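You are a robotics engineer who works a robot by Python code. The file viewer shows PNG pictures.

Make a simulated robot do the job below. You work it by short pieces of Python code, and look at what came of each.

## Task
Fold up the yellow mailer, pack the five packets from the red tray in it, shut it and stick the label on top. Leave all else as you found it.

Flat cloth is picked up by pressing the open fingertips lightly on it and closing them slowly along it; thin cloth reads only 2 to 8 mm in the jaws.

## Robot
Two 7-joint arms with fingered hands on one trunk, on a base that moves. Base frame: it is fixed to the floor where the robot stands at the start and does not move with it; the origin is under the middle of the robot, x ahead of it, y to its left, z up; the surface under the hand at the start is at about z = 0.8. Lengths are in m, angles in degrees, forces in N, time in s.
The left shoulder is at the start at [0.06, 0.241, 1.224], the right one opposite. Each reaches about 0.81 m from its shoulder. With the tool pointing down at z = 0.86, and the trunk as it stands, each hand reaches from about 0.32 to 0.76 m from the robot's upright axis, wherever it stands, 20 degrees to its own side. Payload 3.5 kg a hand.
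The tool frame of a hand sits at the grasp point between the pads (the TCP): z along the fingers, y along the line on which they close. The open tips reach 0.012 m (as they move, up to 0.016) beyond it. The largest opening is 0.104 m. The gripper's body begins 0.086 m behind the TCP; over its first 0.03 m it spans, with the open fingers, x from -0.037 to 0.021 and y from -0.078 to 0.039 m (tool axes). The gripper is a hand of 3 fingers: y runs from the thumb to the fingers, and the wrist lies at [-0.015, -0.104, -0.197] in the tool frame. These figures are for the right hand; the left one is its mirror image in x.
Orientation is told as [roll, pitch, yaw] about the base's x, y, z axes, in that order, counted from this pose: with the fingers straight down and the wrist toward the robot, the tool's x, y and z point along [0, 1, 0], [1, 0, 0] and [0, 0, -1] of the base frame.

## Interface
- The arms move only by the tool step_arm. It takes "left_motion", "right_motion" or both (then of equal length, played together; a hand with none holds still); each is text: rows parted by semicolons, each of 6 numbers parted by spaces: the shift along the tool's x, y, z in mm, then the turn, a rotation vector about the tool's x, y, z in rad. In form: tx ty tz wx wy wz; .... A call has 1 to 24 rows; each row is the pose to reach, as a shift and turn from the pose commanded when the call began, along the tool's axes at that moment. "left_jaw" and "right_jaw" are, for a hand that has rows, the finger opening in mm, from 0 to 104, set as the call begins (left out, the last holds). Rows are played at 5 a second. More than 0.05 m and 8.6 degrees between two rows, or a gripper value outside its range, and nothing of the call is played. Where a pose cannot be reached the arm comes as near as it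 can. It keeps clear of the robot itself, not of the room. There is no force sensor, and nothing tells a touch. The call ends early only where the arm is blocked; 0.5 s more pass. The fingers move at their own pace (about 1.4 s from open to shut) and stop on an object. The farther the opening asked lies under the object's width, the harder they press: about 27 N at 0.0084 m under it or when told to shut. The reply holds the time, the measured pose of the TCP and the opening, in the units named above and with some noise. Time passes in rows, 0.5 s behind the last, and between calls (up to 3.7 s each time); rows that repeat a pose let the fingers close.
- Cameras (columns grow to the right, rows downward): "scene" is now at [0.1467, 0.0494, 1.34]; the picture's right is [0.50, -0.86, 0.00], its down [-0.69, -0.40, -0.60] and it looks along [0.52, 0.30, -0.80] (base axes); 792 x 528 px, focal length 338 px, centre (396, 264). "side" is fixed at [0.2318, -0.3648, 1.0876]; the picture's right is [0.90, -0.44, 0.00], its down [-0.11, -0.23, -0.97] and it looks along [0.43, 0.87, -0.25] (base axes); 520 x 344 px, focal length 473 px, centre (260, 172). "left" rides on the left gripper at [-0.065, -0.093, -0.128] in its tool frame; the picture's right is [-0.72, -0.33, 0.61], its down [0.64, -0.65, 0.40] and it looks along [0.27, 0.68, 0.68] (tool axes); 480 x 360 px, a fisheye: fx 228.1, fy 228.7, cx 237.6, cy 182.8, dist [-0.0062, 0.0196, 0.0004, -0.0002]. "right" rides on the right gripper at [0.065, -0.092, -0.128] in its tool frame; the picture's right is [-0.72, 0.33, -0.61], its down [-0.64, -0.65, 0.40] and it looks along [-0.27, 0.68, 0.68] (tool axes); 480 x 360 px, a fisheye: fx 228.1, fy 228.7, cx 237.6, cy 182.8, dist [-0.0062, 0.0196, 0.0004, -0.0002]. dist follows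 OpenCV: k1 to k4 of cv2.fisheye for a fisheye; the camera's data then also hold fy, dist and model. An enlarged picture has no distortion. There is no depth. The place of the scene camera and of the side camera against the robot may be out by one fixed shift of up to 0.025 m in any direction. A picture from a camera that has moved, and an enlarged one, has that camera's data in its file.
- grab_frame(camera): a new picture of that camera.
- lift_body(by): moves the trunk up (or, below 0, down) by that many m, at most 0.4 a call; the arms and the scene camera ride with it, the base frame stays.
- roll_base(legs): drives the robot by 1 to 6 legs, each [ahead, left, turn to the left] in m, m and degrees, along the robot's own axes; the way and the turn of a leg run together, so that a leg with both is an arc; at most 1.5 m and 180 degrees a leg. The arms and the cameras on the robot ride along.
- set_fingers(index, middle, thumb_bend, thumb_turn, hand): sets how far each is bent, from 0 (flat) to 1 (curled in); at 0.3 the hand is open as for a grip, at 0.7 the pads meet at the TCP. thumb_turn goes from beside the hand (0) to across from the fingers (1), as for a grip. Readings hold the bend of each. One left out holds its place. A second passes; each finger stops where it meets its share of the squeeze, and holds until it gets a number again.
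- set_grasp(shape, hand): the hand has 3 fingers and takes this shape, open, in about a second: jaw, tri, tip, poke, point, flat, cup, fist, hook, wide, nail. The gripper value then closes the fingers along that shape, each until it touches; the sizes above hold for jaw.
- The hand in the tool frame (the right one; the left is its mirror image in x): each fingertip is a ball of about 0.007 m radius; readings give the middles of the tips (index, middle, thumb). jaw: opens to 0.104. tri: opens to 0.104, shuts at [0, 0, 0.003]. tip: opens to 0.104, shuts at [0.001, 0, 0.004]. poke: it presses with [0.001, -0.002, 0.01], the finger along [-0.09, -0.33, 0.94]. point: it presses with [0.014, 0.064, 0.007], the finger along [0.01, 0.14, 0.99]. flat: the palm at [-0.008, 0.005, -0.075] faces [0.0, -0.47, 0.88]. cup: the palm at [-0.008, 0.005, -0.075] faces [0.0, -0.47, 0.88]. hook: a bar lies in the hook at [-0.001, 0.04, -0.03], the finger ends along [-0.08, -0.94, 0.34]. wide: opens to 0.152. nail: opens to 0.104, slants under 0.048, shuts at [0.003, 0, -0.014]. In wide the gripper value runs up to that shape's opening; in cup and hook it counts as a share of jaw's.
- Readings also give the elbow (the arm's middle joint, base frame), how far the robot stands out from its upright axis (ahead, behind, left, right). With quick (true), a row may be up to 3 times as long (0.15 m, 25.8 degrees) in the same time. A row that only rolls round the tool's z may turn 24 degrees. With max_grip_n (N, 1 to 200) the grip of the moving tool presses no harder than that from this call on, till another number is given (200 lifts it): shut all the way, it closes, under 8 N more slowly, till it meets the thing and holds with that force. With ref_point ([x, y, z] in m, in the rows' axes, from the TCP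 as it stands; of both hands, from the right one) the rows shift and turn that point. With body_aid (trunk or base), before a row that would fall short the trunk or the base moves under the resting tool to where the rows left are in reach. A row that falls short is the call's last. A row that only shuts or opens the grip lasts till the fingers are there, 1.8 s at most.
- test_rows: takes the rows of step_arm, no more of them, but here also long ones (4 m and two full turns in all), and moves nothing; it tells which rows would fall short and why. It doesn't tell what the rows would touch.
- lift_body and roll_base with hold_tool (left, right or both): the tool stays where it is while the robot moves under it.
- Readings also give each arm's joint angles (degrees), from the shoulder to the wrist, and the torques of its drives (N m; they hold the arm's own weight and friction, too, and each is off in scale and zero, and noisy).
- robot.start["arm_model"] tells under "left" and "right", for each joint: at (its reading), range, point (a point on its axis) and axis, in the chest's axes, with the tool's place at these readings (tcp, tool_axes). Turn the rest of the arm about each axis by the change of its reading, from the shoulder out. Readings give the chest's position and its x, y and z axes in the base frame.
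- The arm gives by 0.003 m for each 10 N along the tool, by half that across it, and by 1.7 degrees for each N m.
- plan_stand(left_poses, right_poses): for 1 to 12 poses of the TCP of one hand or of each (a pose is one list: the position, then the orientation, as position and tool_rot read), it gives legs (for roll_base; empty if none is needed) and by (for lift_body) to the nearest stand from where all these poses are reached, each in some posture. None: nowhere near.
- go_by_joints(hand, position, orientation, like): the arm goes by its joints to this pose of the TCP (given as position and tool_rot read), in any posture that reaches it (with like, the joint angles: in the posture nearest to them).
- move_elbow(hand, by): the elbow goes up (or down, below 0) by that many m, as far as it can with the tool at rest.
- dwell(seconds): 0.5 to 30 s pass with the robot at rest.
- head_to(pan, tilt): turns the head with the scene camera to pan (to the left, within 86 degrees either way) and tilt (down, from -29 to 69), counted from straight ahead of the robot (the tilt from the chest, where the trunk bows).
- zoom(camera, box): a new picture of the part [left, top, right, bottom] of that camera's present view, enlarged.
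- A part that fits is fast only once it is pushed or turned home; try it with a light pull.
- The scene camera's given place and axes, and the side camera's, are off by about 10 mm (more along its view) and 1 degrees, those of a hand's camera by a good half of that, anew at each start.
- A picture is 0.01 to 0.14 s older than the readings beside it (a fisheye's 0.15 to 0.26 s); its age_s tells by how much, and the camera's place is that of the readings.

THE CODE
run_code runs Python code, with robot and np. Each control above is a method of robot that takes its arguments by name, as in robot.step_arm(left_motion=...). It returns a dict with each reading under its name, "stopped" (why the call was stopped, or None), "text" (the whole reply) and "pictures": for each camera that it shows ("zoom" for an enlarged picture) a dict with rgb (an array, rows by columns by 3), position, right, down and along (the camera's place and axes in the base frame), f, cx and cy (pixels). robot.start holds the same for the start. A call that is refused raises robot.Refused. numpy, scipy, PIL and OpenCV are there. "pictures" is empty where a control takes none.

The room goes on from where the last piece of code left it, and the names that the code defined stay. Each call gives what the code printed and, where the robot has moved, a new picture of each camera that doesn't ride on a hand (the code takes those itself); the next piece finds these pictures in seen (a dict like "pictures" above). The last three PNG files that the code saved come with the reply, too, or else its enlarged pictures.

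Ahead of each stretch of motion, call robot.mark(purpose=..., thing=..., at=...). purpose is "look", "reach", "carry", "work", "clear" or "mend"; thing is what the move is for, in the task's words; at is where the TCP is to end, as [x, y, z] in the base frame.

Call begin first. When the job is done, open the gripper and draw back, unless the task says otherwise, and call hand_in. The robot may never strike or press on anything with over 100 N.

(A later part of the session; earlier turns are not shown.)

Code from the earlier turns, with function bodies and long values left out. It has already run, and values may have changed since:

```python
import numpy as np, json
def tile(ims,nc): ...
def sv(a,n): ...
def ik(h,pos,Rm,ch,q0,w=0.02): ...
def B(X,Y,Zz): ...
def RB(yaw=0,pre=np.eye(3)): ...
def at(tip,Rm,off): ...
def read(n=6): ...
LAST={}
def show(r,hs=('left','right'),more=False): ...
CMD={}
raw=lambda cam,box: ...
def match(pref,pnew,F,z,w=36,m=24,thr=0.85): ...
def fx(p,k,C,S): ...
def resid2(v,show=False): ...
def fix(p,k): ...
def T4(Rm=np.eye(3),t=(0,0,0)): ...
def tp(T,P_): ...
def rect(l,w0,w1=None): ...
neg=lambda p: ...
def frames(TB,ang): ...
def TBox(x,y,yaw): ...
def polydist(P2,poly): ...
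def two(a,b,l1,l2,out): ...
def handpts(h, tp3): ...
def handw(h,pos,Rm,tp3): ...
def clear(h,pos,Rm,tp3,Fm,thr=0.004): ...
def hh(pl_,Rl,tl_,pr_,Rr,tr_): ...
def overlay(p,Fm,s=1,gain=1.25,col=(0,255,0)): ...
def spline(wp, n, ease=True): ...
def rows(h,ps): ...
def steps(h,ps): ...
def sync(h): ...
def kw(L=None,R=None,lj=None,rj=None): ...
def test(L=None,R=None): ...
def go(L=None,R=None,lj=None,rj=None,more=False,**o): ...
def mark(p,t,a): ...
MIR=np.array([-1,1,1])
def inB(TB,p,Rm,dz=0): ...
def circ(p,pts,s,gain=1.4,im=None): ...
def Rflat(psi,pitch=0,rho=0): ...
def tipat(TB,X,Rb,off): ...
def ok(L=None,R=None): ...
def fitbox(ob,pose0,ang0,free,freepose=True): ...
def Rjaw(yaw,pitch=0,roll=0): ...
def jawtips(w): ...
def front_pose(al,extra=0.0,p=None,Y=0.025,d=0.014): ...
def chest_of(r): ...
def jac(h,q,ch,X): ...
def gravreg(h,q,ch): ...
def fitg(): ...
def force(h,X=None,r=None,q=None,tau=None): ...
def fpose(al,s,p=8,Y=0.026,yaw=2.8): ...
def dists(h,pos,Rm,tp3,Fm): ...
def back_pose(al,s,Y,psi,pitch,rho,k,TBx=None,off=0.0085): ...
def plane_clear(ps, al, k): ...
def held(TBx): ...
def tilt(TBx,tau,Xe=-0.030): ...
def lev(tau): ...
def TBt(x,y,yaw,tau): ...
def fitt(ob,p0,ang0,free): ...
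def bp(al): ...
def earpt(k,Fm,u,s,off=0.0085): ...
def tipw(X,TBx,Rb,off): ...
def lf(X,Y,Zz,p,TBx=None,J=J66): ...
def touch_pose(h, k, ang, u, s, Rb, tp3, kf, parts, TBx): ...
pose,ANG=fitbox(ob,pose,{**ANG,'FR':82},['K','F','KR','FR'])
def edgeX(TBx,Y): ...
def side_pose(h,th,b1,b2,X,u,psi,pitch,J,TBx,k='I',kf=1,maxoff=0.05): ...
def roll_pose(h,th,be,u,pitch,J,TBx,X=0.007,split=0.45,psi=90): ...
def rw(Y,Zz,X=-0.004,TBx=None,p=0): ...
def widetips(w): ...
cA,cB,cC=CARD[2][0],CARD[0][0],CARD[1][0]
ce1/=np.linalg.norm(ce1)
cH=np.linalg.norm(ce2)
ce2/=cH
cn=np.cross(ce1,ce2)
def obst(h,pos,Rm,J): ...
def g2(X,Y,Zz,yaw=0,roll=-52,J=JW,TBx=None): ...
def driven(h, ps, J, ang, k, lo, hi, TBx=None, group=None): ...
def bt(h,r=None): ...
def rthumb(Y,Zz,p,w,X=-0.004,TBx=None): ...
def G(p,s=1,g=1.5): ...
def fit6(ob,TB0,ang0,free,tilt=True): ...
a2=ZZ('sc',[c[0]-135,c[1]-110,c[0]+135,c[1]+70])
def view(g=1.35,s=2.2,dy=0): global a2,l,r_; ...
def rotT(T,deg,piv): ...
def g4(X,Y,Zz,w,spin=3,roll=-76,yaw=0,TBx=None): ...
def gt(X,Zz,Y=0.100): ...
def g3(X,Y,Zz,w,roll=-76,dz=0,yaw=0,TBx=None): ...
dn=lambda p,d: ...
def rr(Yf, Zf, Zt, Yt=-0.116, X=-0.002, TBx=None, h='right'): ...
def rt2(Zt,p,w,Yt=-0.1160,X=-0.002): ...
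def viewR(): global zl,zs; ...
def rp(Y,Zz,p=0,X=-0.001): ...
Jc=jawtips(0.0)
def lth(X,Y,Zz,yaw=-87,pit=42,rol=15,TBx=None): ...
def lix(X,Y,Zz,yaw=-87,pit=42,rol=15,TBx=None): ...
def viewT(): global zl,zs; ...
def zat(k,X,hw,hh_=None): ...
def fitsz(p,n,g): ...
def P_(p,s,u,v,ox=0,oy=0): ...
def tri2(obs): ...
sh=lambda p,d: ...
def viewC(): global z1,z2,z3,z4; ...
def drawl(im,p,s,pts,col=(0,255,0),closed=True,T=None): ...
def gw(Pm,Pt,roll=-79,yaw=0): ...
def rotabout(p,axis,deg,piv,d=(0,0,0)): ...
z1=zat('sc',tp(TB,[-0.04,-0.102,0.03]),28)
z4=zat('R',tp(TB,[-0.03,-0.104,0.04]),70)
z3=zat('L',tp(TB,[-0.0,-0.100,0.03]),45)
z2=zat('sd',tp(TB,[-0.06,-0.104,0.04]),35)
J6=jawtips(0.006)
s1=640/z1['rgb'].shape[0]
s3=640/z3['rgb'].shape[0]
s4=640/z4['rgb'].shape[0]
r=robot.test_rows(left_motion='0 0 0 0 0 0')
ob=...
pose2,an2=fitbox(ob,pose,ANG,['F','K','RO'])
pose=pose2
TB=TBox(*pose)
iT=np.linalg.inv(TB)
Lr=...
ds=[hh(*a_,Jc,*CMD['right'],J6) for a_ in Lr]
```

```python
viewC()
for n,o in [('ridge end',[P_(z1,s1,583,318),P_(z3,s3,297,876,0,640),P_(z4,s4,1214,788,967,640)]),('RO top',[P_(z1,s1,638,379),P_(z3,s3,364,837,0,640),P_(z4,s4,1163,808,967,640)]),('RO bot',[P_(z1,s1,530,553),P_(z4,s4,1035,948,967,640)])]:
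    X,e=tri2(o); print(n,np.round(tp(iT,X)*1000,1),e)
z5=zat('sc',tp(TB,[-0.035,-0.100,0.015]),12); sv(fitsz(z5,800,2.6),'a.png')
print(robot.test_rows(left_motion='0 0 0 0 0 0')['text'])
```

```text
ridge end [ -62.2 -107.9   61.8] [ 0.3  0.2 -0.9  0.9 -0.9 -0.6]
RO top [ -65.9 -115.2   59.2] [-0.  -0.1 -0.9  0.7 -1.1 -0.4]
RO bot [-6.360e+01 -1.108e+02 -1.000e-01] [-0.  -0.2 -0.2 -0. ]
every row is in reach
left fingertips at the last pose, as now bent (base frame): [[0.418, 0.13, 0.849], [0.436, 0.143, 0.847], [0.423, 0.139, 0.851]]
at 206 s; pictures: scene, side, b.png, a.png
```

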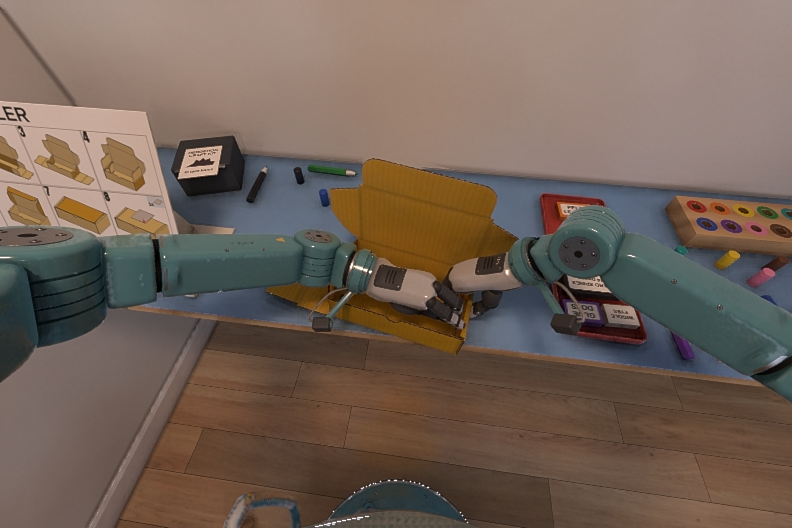

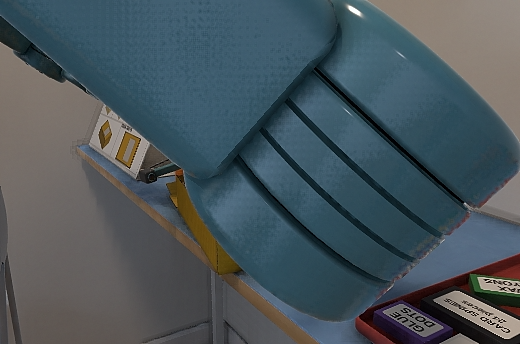

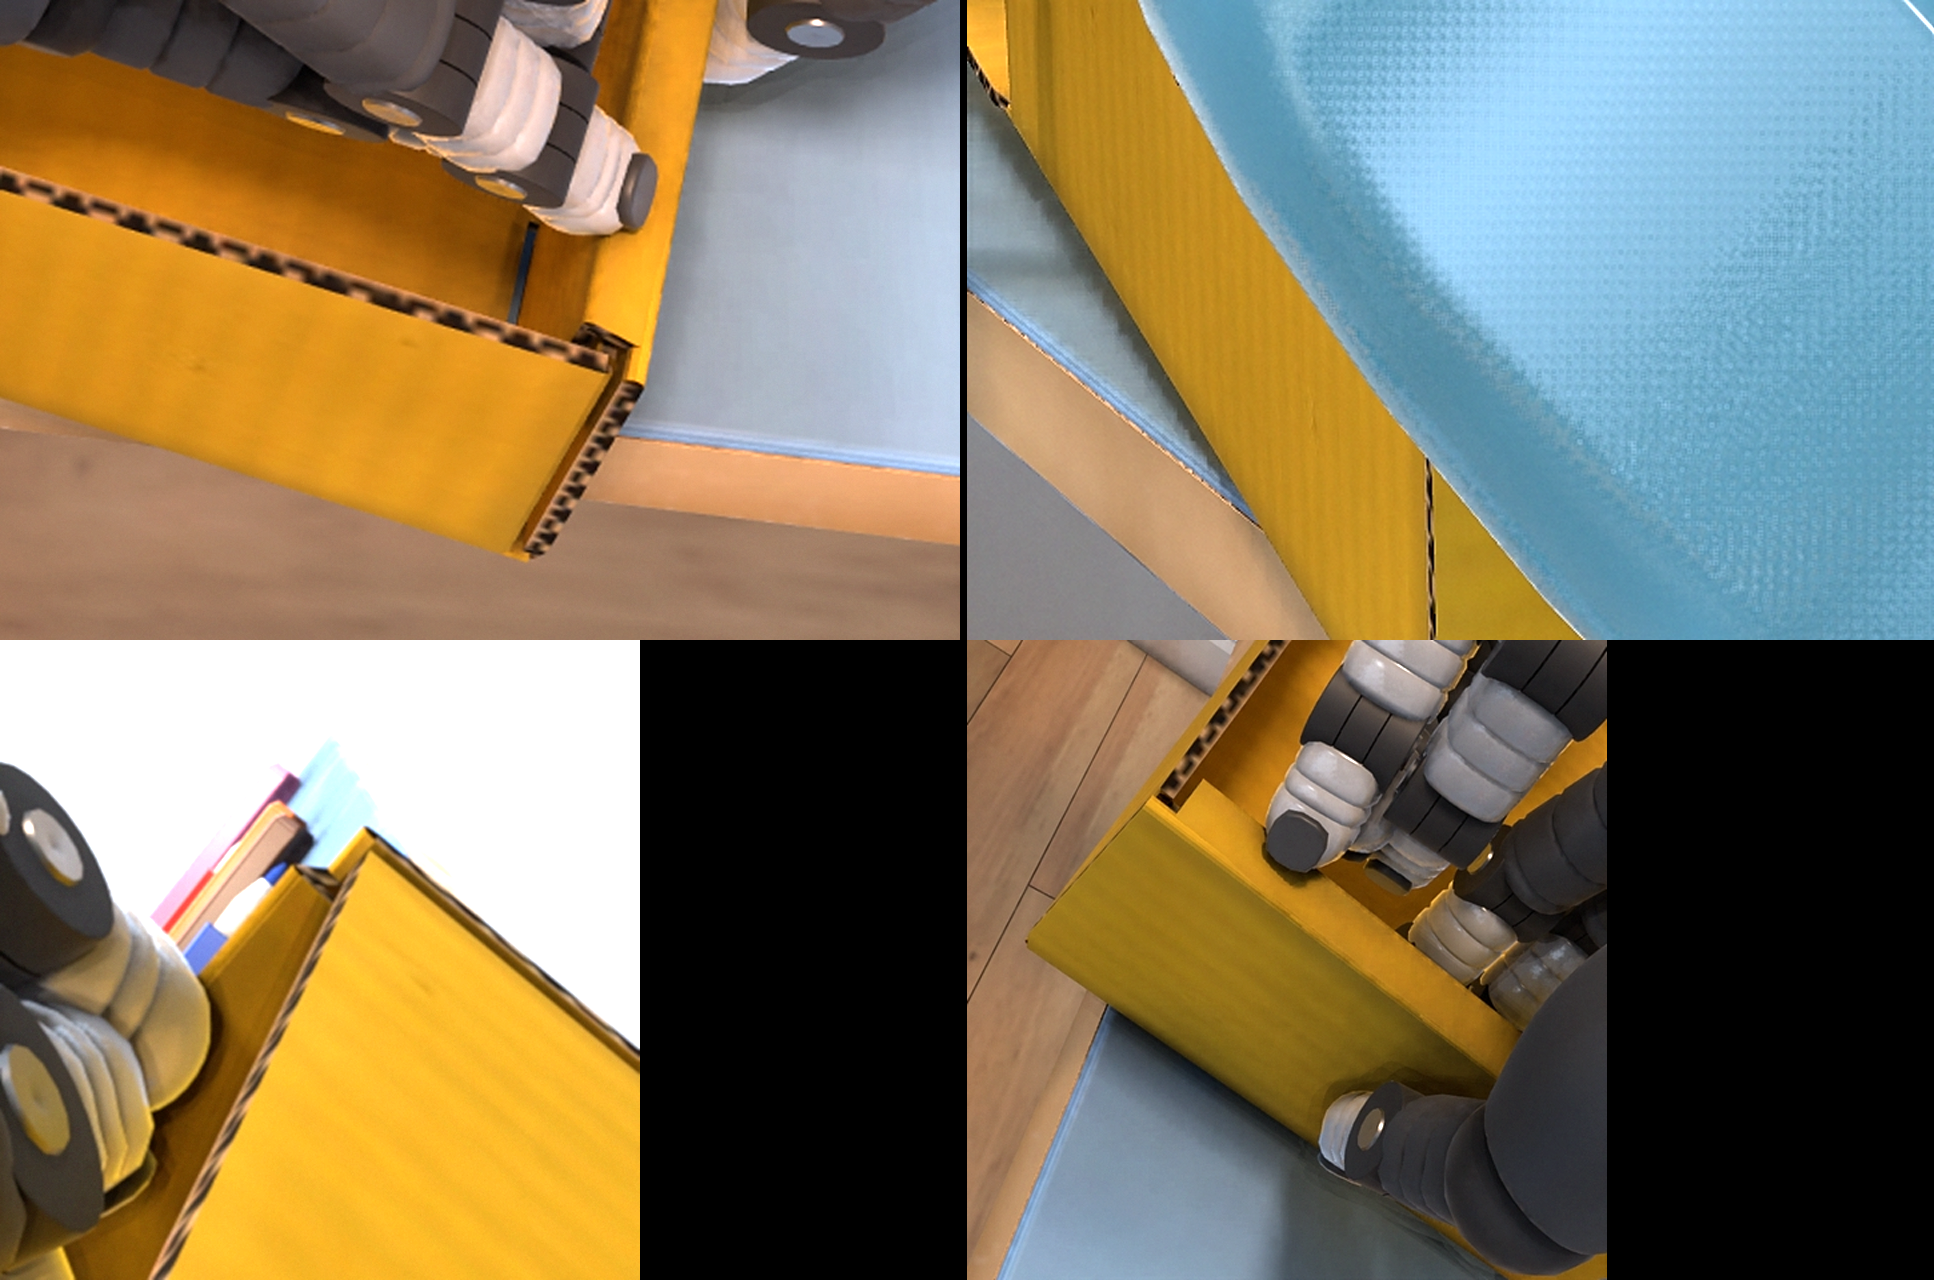

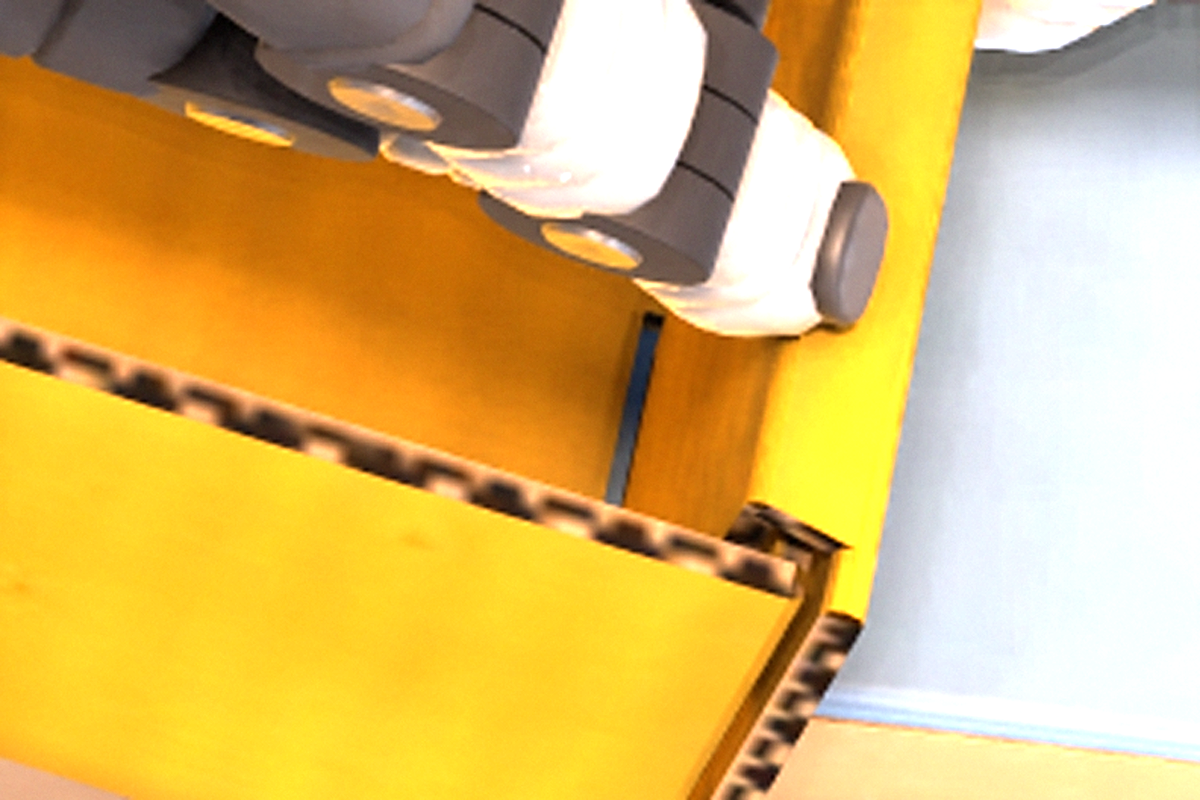

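```python
Lr=[lix(*x,yaw=-98) for x in [(-0.045,-0.0965,0.056),(-0.045,-0.097,0.064),(-0.046,-0.098,0.072),(-0.047,-0.1005,0.078)]]
mark('work','yellow mailer: check that the right tabs hold',Lr[-1][0])
go(L=Lr); print(bt('left'),bt('right'),force('left'),force('right')); viewC()
```

```text
t 207.0 stopped: None
left: p[0.4234, 0.1378, 0.8785] r[15.4, -41.9, -103.9] w0.0 b[0.67, 0.74, 0.76, 1.0] q[67.1, 25.6, -99.4, 81.0, -10.3, 40.3, 51.7] dev mm [-0.9 -1.2  1. ] deg [ 0.  -0.3 -0.5]
right: p[0.4627, 0.1222, 0.8306] r[0.0, 0.0, 84.0] w0.0099 b[0.68, 0.71, 0.67, 1.0] q[41.4, 37.1, -55.6, 104.4, 63.2, -60.2, -23.9] dev mm [-1.5 -1.7 -0.4] deg [0.  0.  0.4]
[[ -48.6 -102.1   77.3]
 [ -31.2  -88.7   76.7]
 [ -42.7  -97.    80. ]] [[  -6.5  -95.6   27. ]
 [  11.2  -99.    29.1]
 [  -5.1 -114.5   29.5]] [ 0.1 -0.4  0.3] [-0.3 -0.3  0.7]
at 207 s; pictures: scene, side, a.png, b.png
```

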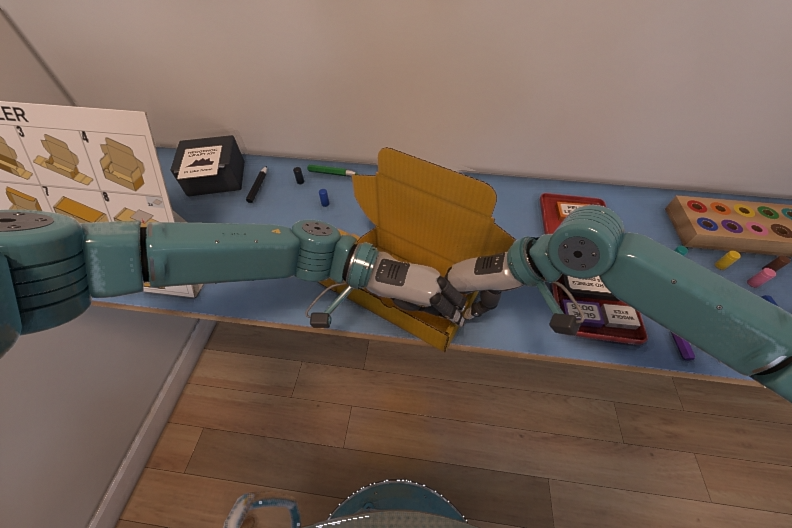

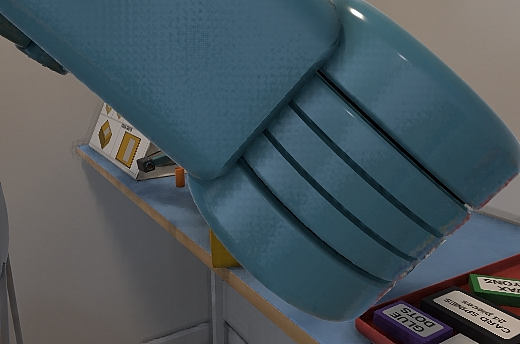

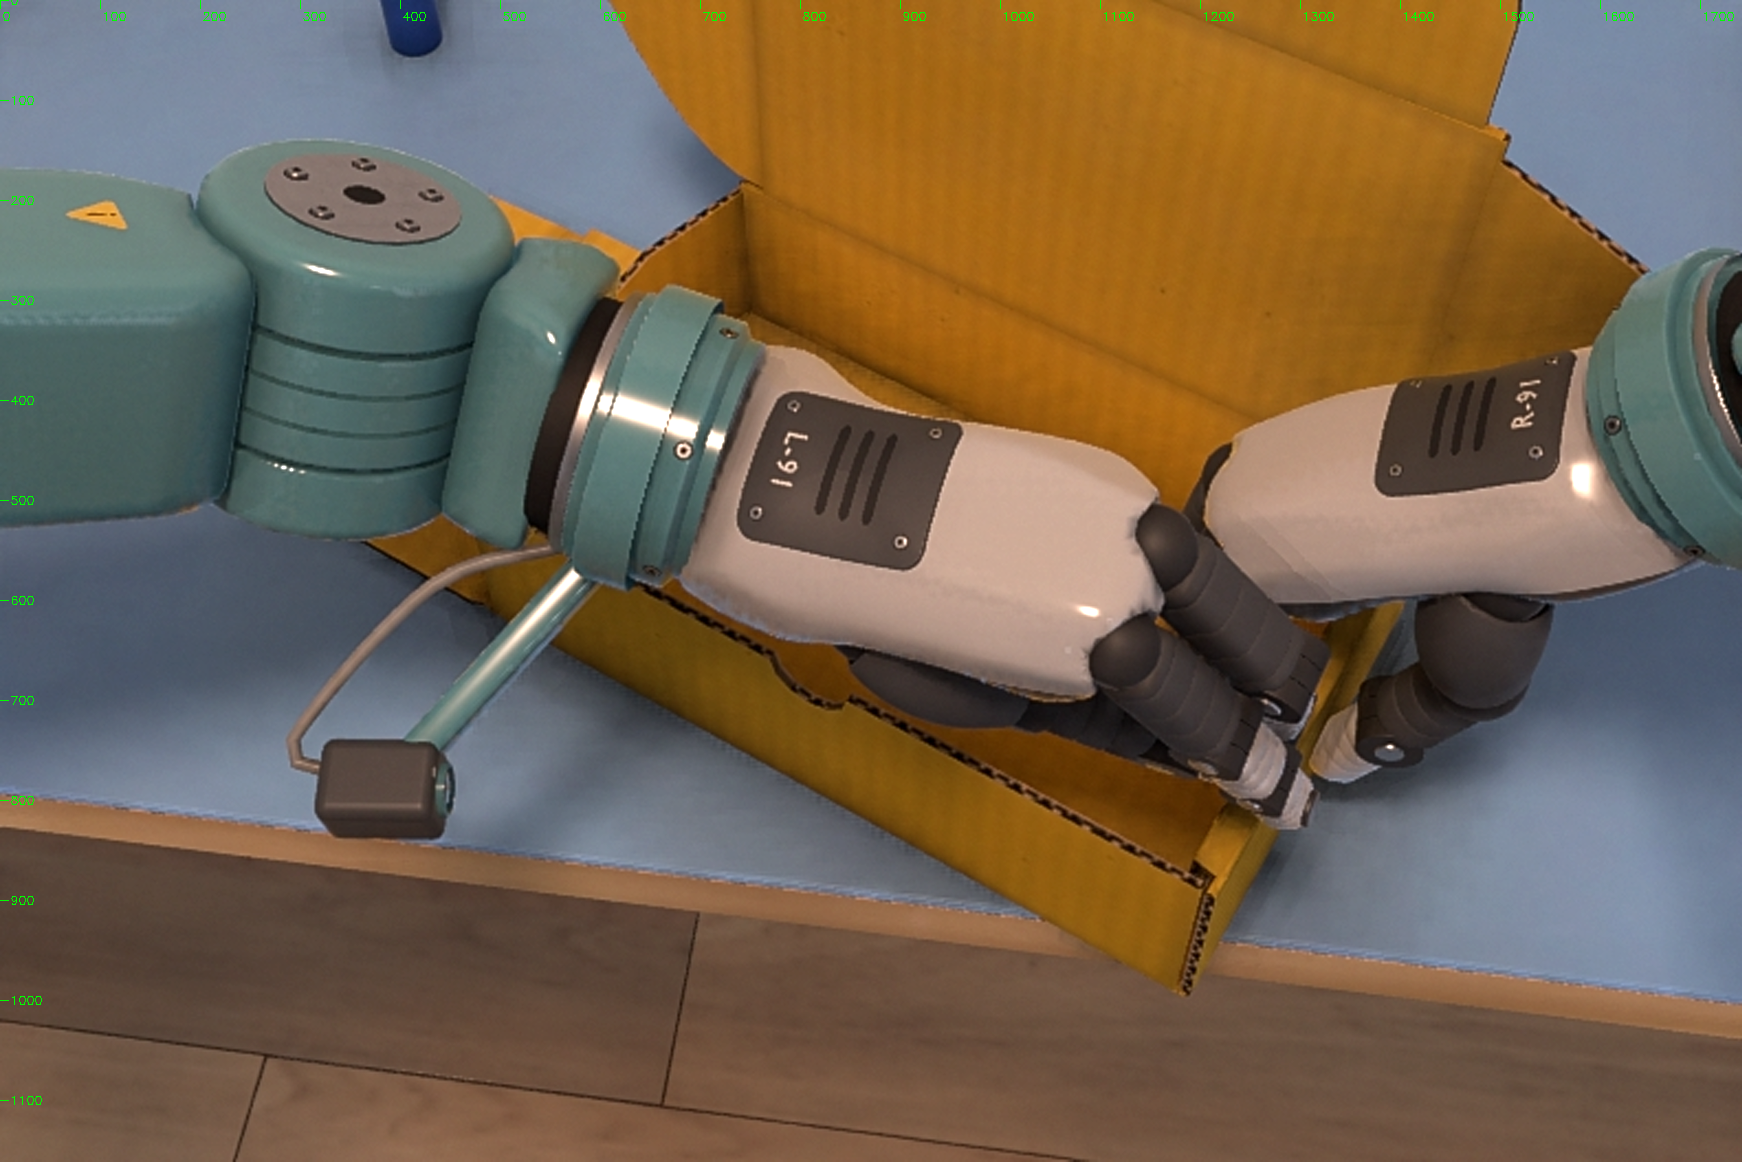

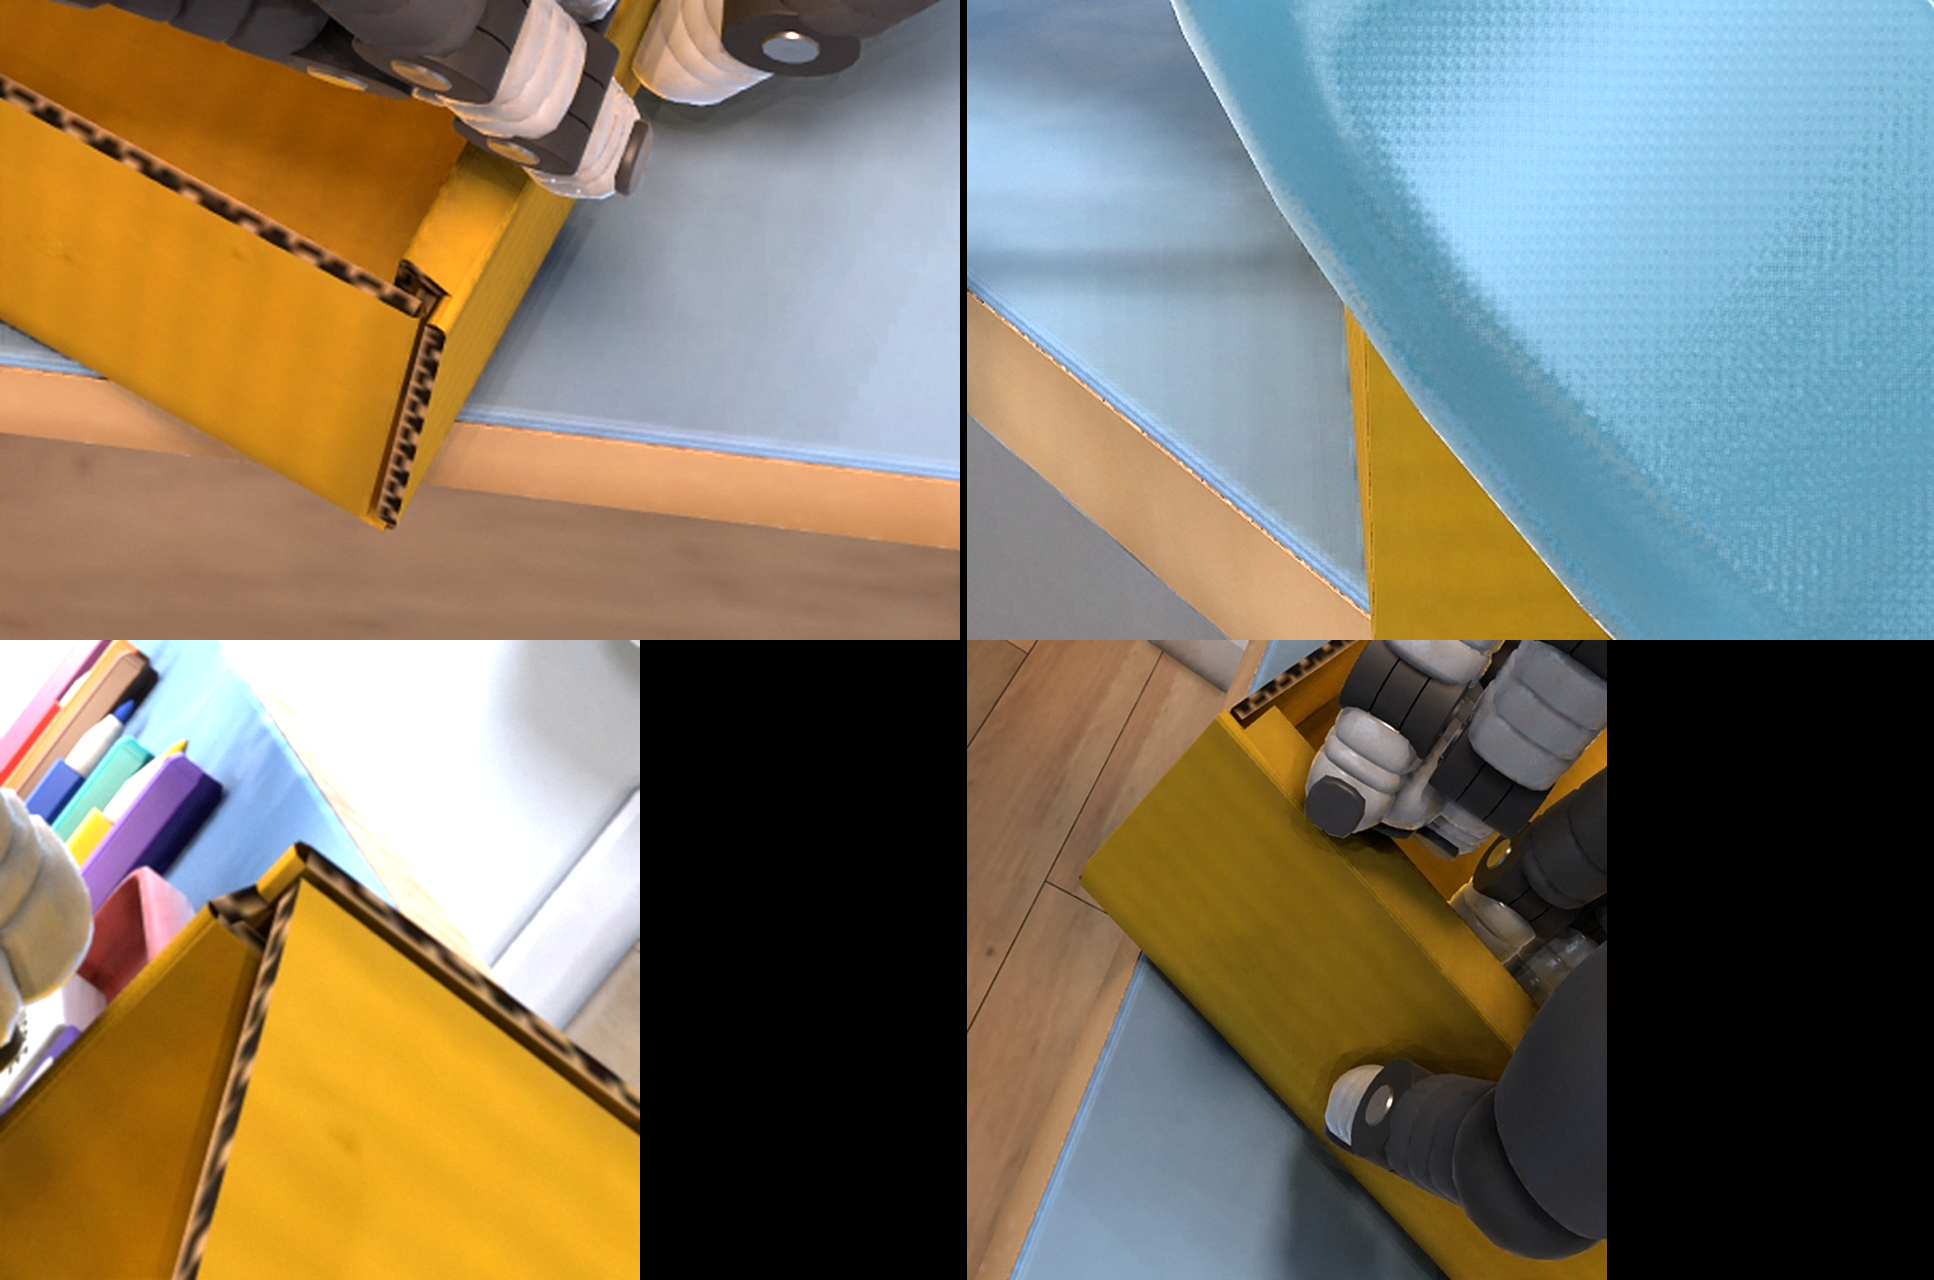

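```python
viewC(); view(dy=-25); sv(tile([fitsz(z1,640,1.9),fitsz(z2,640,2.0),fitsz(z3,640,2.4),fitsz(z4,640,1.8)],2),'b.png')
```

```text
at 207 s; pictures: a.png, b.png
```

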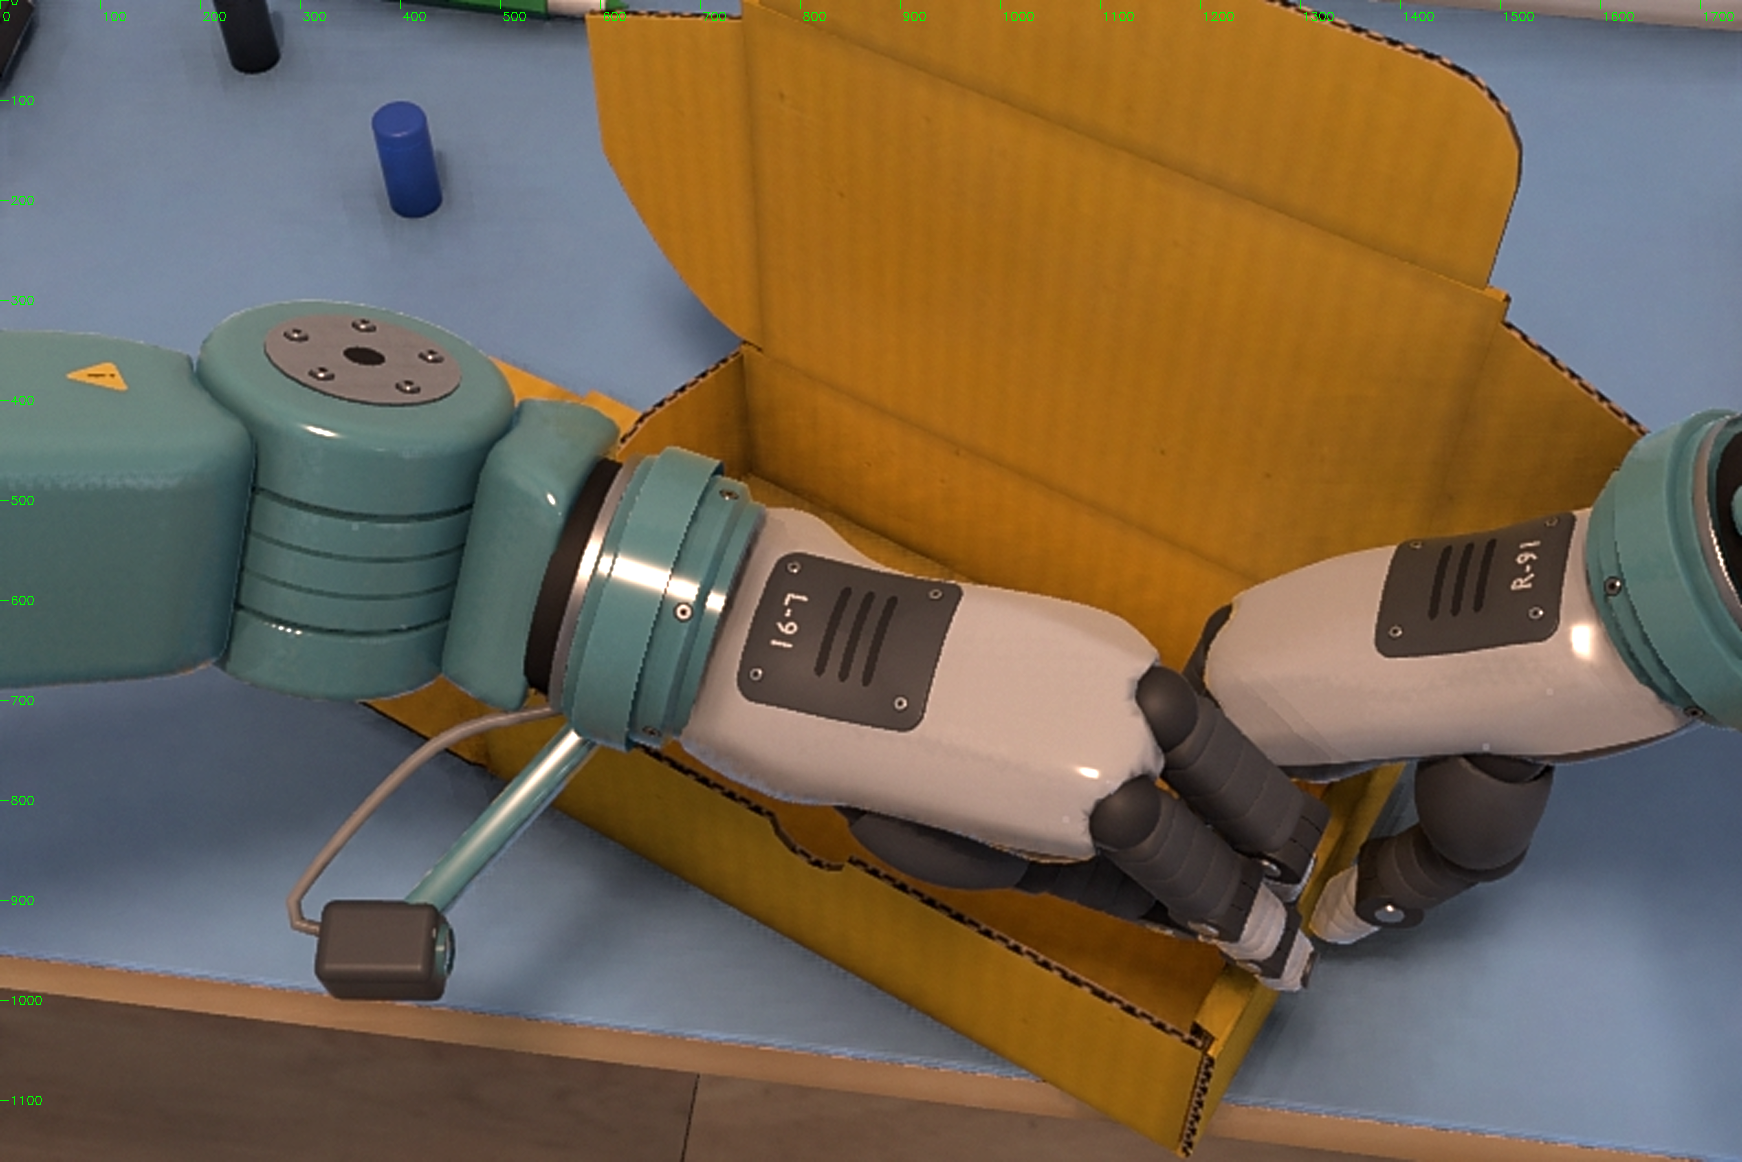

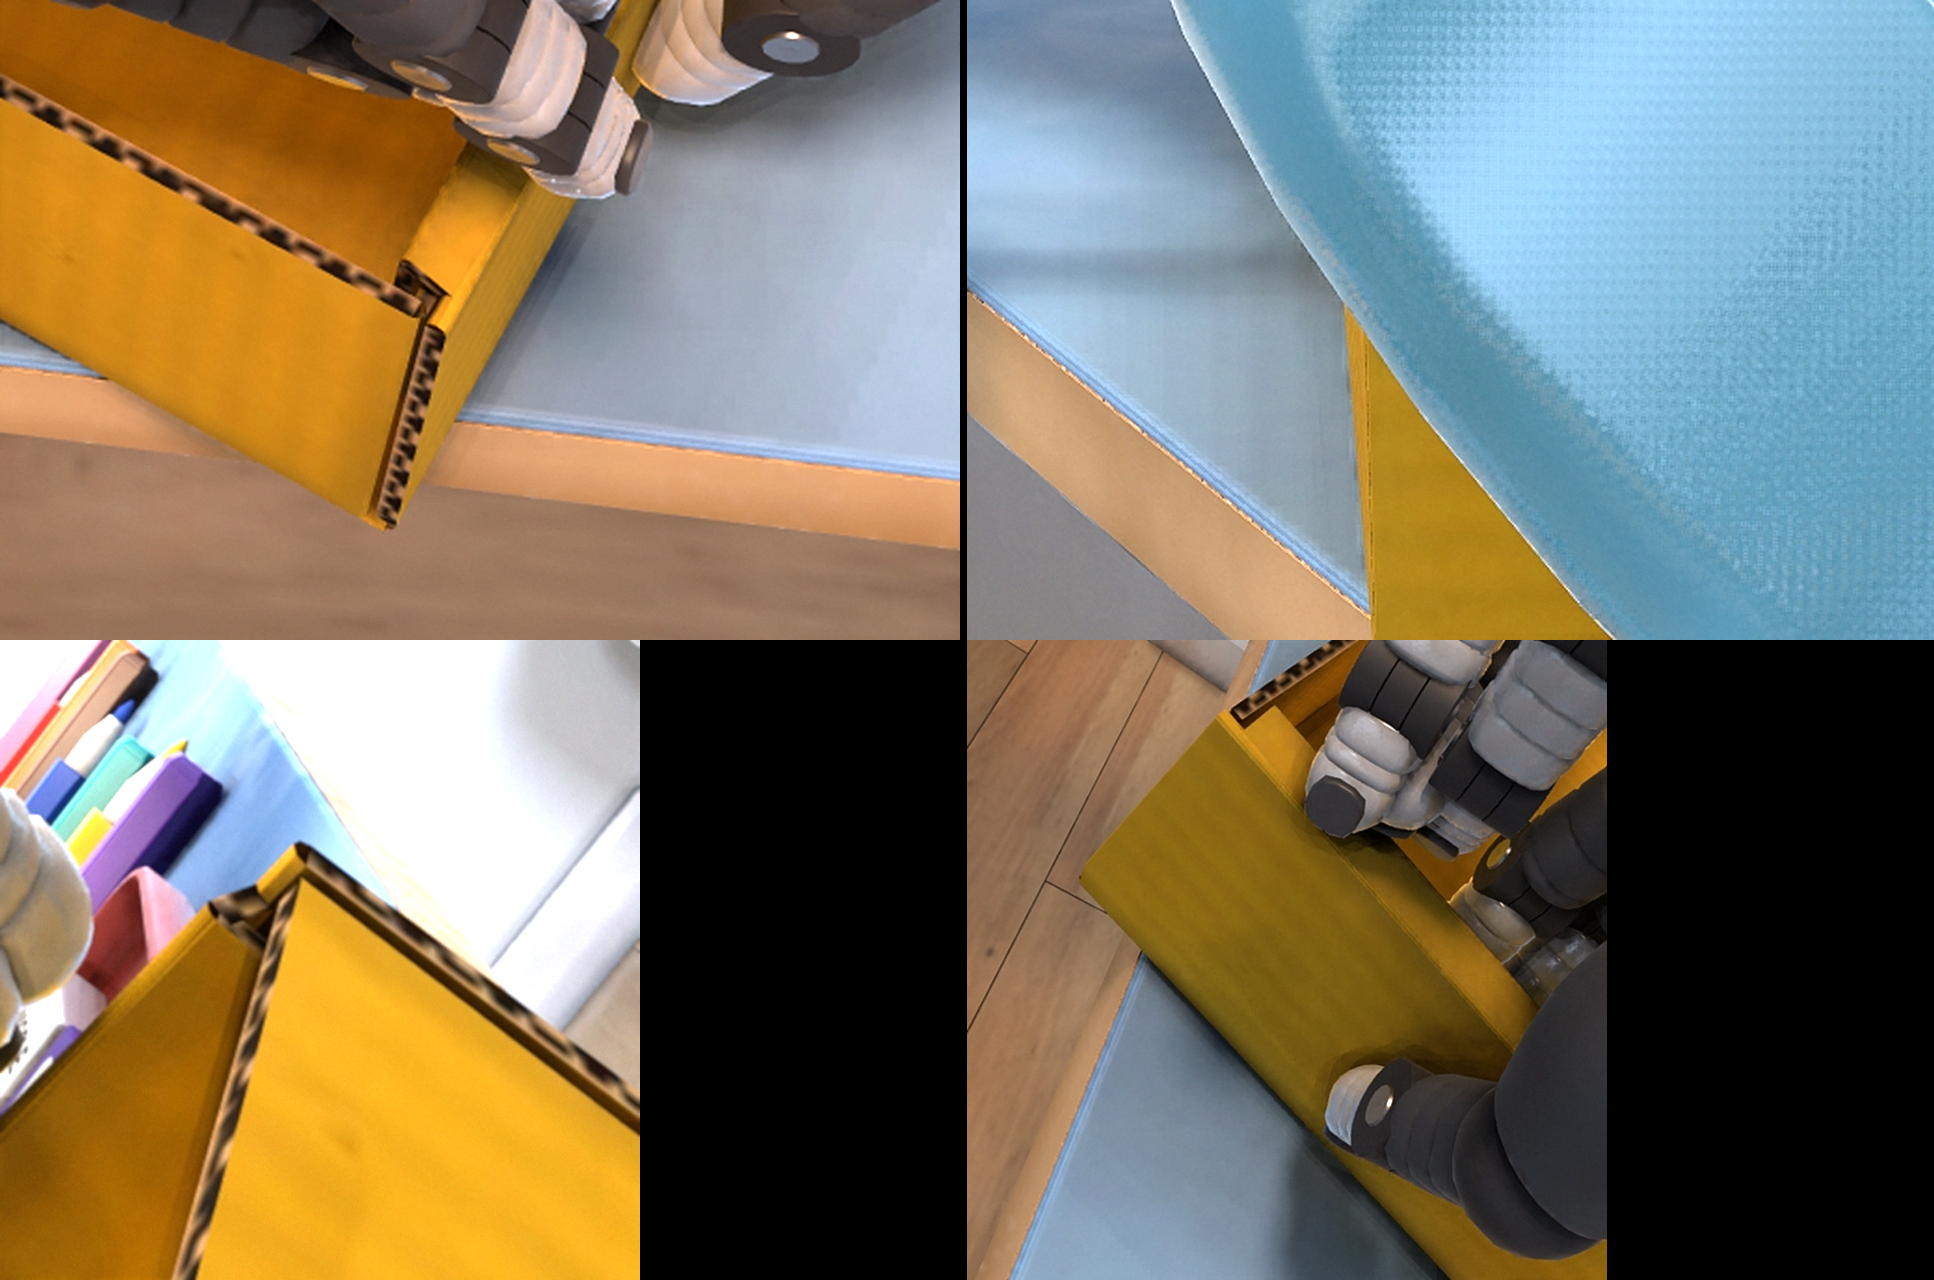

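```python
ob=[(a2,2.2,1205,1045,'F',(0.057,0.1045)),(a2,2.2,1211,1059,'RO',(0.057,-0.065)),(a2,2.2,1187,1153,'RO',(0,-0.065)),
    (a2,2.2,1508,296,'lid',(0.124,-0.0965)),(a2,2.2,587,15,'DL',(0.0485,-0.1)),(a2,2.2,744,345,'K',(0.0575,0.1045)),(a2,2.2,588,391,'LO',(0.057,-0.065)),(a2,2.2,495,774,'F',(0,-0.1045))]
pose2,an2=fitbox(ob,[0.495,0.222,-19],ANG,['F','K','RO'])
pose=pose2; TB=TBox(*pose); iT=np.linalg.inv(TB); ANG.update({k:float(an2[k]) for k in ['F','K','RO']}); Fm=frames(TB,ANG)
for n,o in [('ridge end',[P_(z1,s1,402,261),P_(z3,s3,211,902,0,640),P_(z4,s4,1277,707,967,640)]),('RO top',[P_(z1,s1,441,330),P_(z3,s3,299,843,0,640),P_(z4,s4,1221,711,967,640)]),('RO bot',[P_(z1,s1,389,527),P_(z4,s4,1081,877,967,640)])]:
    X,e=tri2(o); print(n,np.round(tp(iT,X)*1000,1),e)
print(edgeX(TB,-0.104),bt('right'),bt('left'),tp(Fm['LI'],[0.0575,-0.058,0]))
zz=zat('L',tp(TB,[-0.061,-0.104,0.058]),14); sv(fitsz(zz,800,2.4),'b.png')
```

```text
pose [  0.4931   0.2244 -17.3654] {'F': 88.7, 'FR': 98.0, 'FL': 68.9, 'K': 89.3, 'lid': -0.5, 'DR': 2.5, 'KR': 98.0, 'KL': 84.5, 'RO': 89.6, 'RS': 65.0, 'RI': 113.0, 'DL': 1.0, 'LO': 0.0} res [0.3 0.7 1.5 0.3 0.5 2.  0.7 2. ]
ridge end [ -62.5 -102.5   66.8] [ 2.4 -0.1  0.2  2.4 -0.4 -2.9]
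RO top [ -66.6 -109.4   63.8] [ 2.1  0.   0.3  2.1 -0.1 -2.4]
RO bot [ -64.1 -107.6    0.5] [-0.1 -0.3 -0.3 -0. ]
-0.049079944403849385 [[  -5.9  -97.5   27. ]
 [  12.1  -97.1   29.1]
 [  -0.6 -115.7   29.5]] [[ -45.7 -112.8   77.3]
 [ -31.5  -96.    76.7]
 [ -41.  -106.6   80. ]] [0.61710808 0.42663779 0.802     ]
at 207 s; pictures: b.png
```

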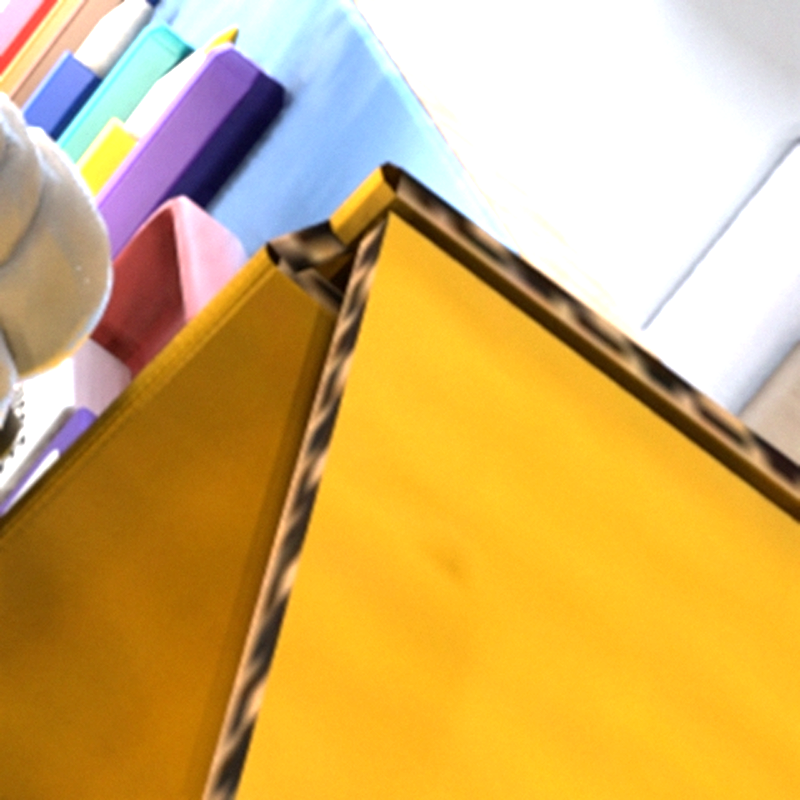

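```python
J20=widetips(0.020)
def lf2(X,Y,Zz,yaw=-97,pit=32,rol=16,TBx=None): return tipat(TB if TBx is None else TBx,(X,Y,Zz),Rjaw(yaw,pit,rol),J20[0]*MIR)
for yw,pit,rol in[(-95,32,16),(-95,36,16),(-95,32,20),(-97,36,20)]:
  for X in(-0.047,-0.051):
    ps=lf2(X,-0.1015,0.064,yw,pit,rol); print(yw,pit,rol,X,np.round(tp(iT,ps[0]+(J20*MIR)@ps[1].T)*1000,1).tolist(),hh(*ps,J20,*CMD['right'],J6),[x for x in clear('left',*ps,J20,Fm,0.008) if x[0]!='R'],np.round(ik('left',*ps,chest_of(LAST),LAST['left_joint angles'])[0]),obst('left',*ps,J20))
```

```text
-95 32 16 -0.047 [[-47.0, -101.5, 64.0], [-30.3, -101.8, 67.7], [-38.7, -71.1, 47.2]] (11, np.str_('middle1'), np.str_('palm')) ['F/thumb1:8', 'F/thumb:5', 'FR/index:-0', 'FR/middle:4'] [ 59.  23. -81.  76. -46.  53.  72.] {'orange cap': 158, 'blue cap': 210, 'card': 200}
-95 32 16 -0.051 [[-51.0, -101.5, 64.0], [-34.3, -101.8, 67.7], [-42.7, -71.1, 47.2]] (14, np.str_('middle'), np.str_('index1')) ['F/index:6', 'F/thumb1:7', 'F/thumb:2', 'FR/index:-0', 'FR/middle:4'] [ 59.  24. -81.  77. -46.  53.  73.] {'orange cap': 157, 'blue cap': 213, 'card': 199}
-95 36 16 -0.047 [[-47.0, -101.5, 64.0], [-30.3, -101.6, 67.6], [-38.8, -72.4, 45.0]] (10, np.str_('middle1'), np.str_('index1')) ['F/thumb1:3', 'F/thumb:3', 'FR/index:-0', 'FR/middle:4'] [ 57.  22. -80.  72. -42.  56.  68.] {'orange cap': 144, 'blue cap': 199, 'card': 193}
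-95 36 16 -0.051 [[-51.0, -101.5, 64.0], [-34.3, -101.6, 67.6], [-42.8, -72.4, 45.0]] (13, np.str_('middle1'), np.str_('index1')) ['F/index:6', 'F/thumb1:2', 'F/thumb:-0', 'FR/index:-0', 'FR/middle:4'] [ 57.  23. -80.  74. -42.  56.  68.] {'orange cap': 143, 'blue cap': 202, 'card': 192}
-95 32 20 -0.047 [[-47.0, -101.5, 64.0], [-30.6, -101.2, 68.7], [-38.8, -70.9, 47.5]] (11, np.str_('middle'), np.str_('index1')) ['F/thumb1:6', 'F/thumb:3', 'FR/index:-0', 'FR/middle:5'] [ 58.  25. -81.  80. -46.  49.  70.] {'orange cap': 154, 'blue cap': 218, 'card': 196}
-95 32 20 -0.051 [[-51.0, -101.5, 64.0], [-34.6, -101.2, 68.7], [-42.8, -70.9, 47.5]] (14, np.str_('middle'), np.str_('index1')) ['F/index:6', 'F/thumb1:6', 'F/thumb:0', 'FR/index:-0', 'FR/middle:5'] [ 57.  26. -81.  81. -46.  48.  70.] {'orange cap': 154, 'blue cap': 221, 'card': 195}
-97 36 20 -0.047 [[-47.0, -101.5, 64.0], [-30.6, -101.4, 68.5], [-37.9, -72.4, 45.4]] (11, np.str_('middle'), np.str_('index1')) ['F/thumb1:2', 'F/thumb:2', 'FR/index:-0', 'FR/middle:5'] [ 56.  23. -79.  74. -41.  55.  65.] {'orange cap': 141, 'blue cap': 202, 'card': 190}
-97 36 20 -0.051 [[-51.0, -101.5, 64.0], [-34.6, -101.4, 68.5], [-41.9, -72.4, 45.4]] (14, np.str_('middle'), np.str_('index1')) ['F/index:6', 'F/thumb1:1', 'F/thumb:-1', 'FR/index:-0', 'FR/middle:5'] [ 56.  24. -79.  75. -42.  54.  65.] {'orange cap': 140, 'blue cap': 205, 'card': 189}
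at 207 s; pictures: none, as the robot has not moved
```

```python
def armclear(h,ps,seed=None):
    q,err,mg,el=ik(h,*ps,chest_of(LAST),seed or LAST[h+'_joint angles']); wr=ps[0]+ps[1]@(np.array([-.015,-.104,-.197])*(MIR if h=='left' else 1))
    Pw=np.linspace(wr,el,12); d=Pw-cA; u_=d@ce1; v_=d@ce2
    return round(1000*(np.sqrt(np.maximum(-u_,0)**2+np.maximum(v_-cH,0)**2+np.maximum(-v_,0)**2+(d@cn)**2)-0.05).min()),np.round(el,3),np.round(wr,3)
J20=widetips(0.016)
def lf2(X,Y,Zz,yaw=-94,pit=31,rol=13,TBx=None): return tipat(TB if TBx is None else TBx,(X,Y,Zz),Rjaw(yaw,pit,rol),J20[0]*MIR)
ps=lf2(-0.046,-0.1015,0.050); print(LAST['left_elbow'],armclear('left',ps),np.round(tp(iT,ps[0]+(J20*MIR)@ps[1].T)*1000,1).tolist(),hh(*ps,J20,*CMD['right'],J6),[x for x in clear('left',*lf2(-0.046,-0.1015,0.064),J20,Fm,0.008) if x[0]!='R'])
hov=lf2(-0.046,-0.1015,0.0765); Lr=spline([CMD['left'],hov],4)
print([hh(*a_,J20,*CMD['right'],J6)[0] for a_ in Lr],[clear('left',*a_,J20,Fm,0.003) for a_ in Lr],armclear('left',hov))
if armclear('left',ps)[0]>15 and ok(Lr):
    mark('reach','yellow mailer: top of the right side wall',hov[0])
    go(L=Lr,lj=16); print(bt('left'),LAST['left_fingertips'],LAST['left_elbow']); cp=tp(TB,[-0.061,-0.104,0.058]); viewC()
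```

```text
[0.2655, 0.5287, 1.0782] (153, array([0.259, 0.502, 1.048]), array([0.471, 0.341, 0.961])) [[-46.0, -101.5, 50.0], [-29.2, -102.1, 53.0], [-38.3, -74.3, 35.5]] (6, np.str_('middle1'), np.str_('index1')) ['FR/index:-0', 'FR/middle:3']
[7, 7, 7, 7] [[], [], [], []] (153, array([0.262, 0.513, 1.062]), array([0.471, 0.341, 0.987]))
t 208.3 stopped: None
left: p[0.4278, 0.1522, 0.8742] r[13.2, -30.9, -111.6] w0.016 b[0.64, 0.64, 0.64, 1.0] q[78.9, 20.9, -109.7, 77.4, -13.9, 44.8, 58.3] dev mm [-1.4 -1.5  0.8] deg [ 0.  -0.2 -0.1]
right: p[0.463, 0.1218, 0.8302] r[0.0, -0.1, 83.8] w0.0104 b[0.68, 0.71, 0.66, 1.0] q[41.3, 37.2, -55.6, 104.5, 63.0, -60.2, -23.7] dev mm [-1.2 -2.1 -0.8] deg [ 0.1 -0.   0.2]
[[ -47.  -103.7   77.4]
 [ -28.7 -103.1   80.2]
 [ -38.6  -76.    62.8]] [[-0.0061, 0.0153, 0.0036], [0.0124, 0.0151, 0.0044], [0.0006, -0.0164, 0.0031]] [0.2984, 0.5132, 1.1257]
at 208 s; pictures: scene, side, a.png, b.png
```

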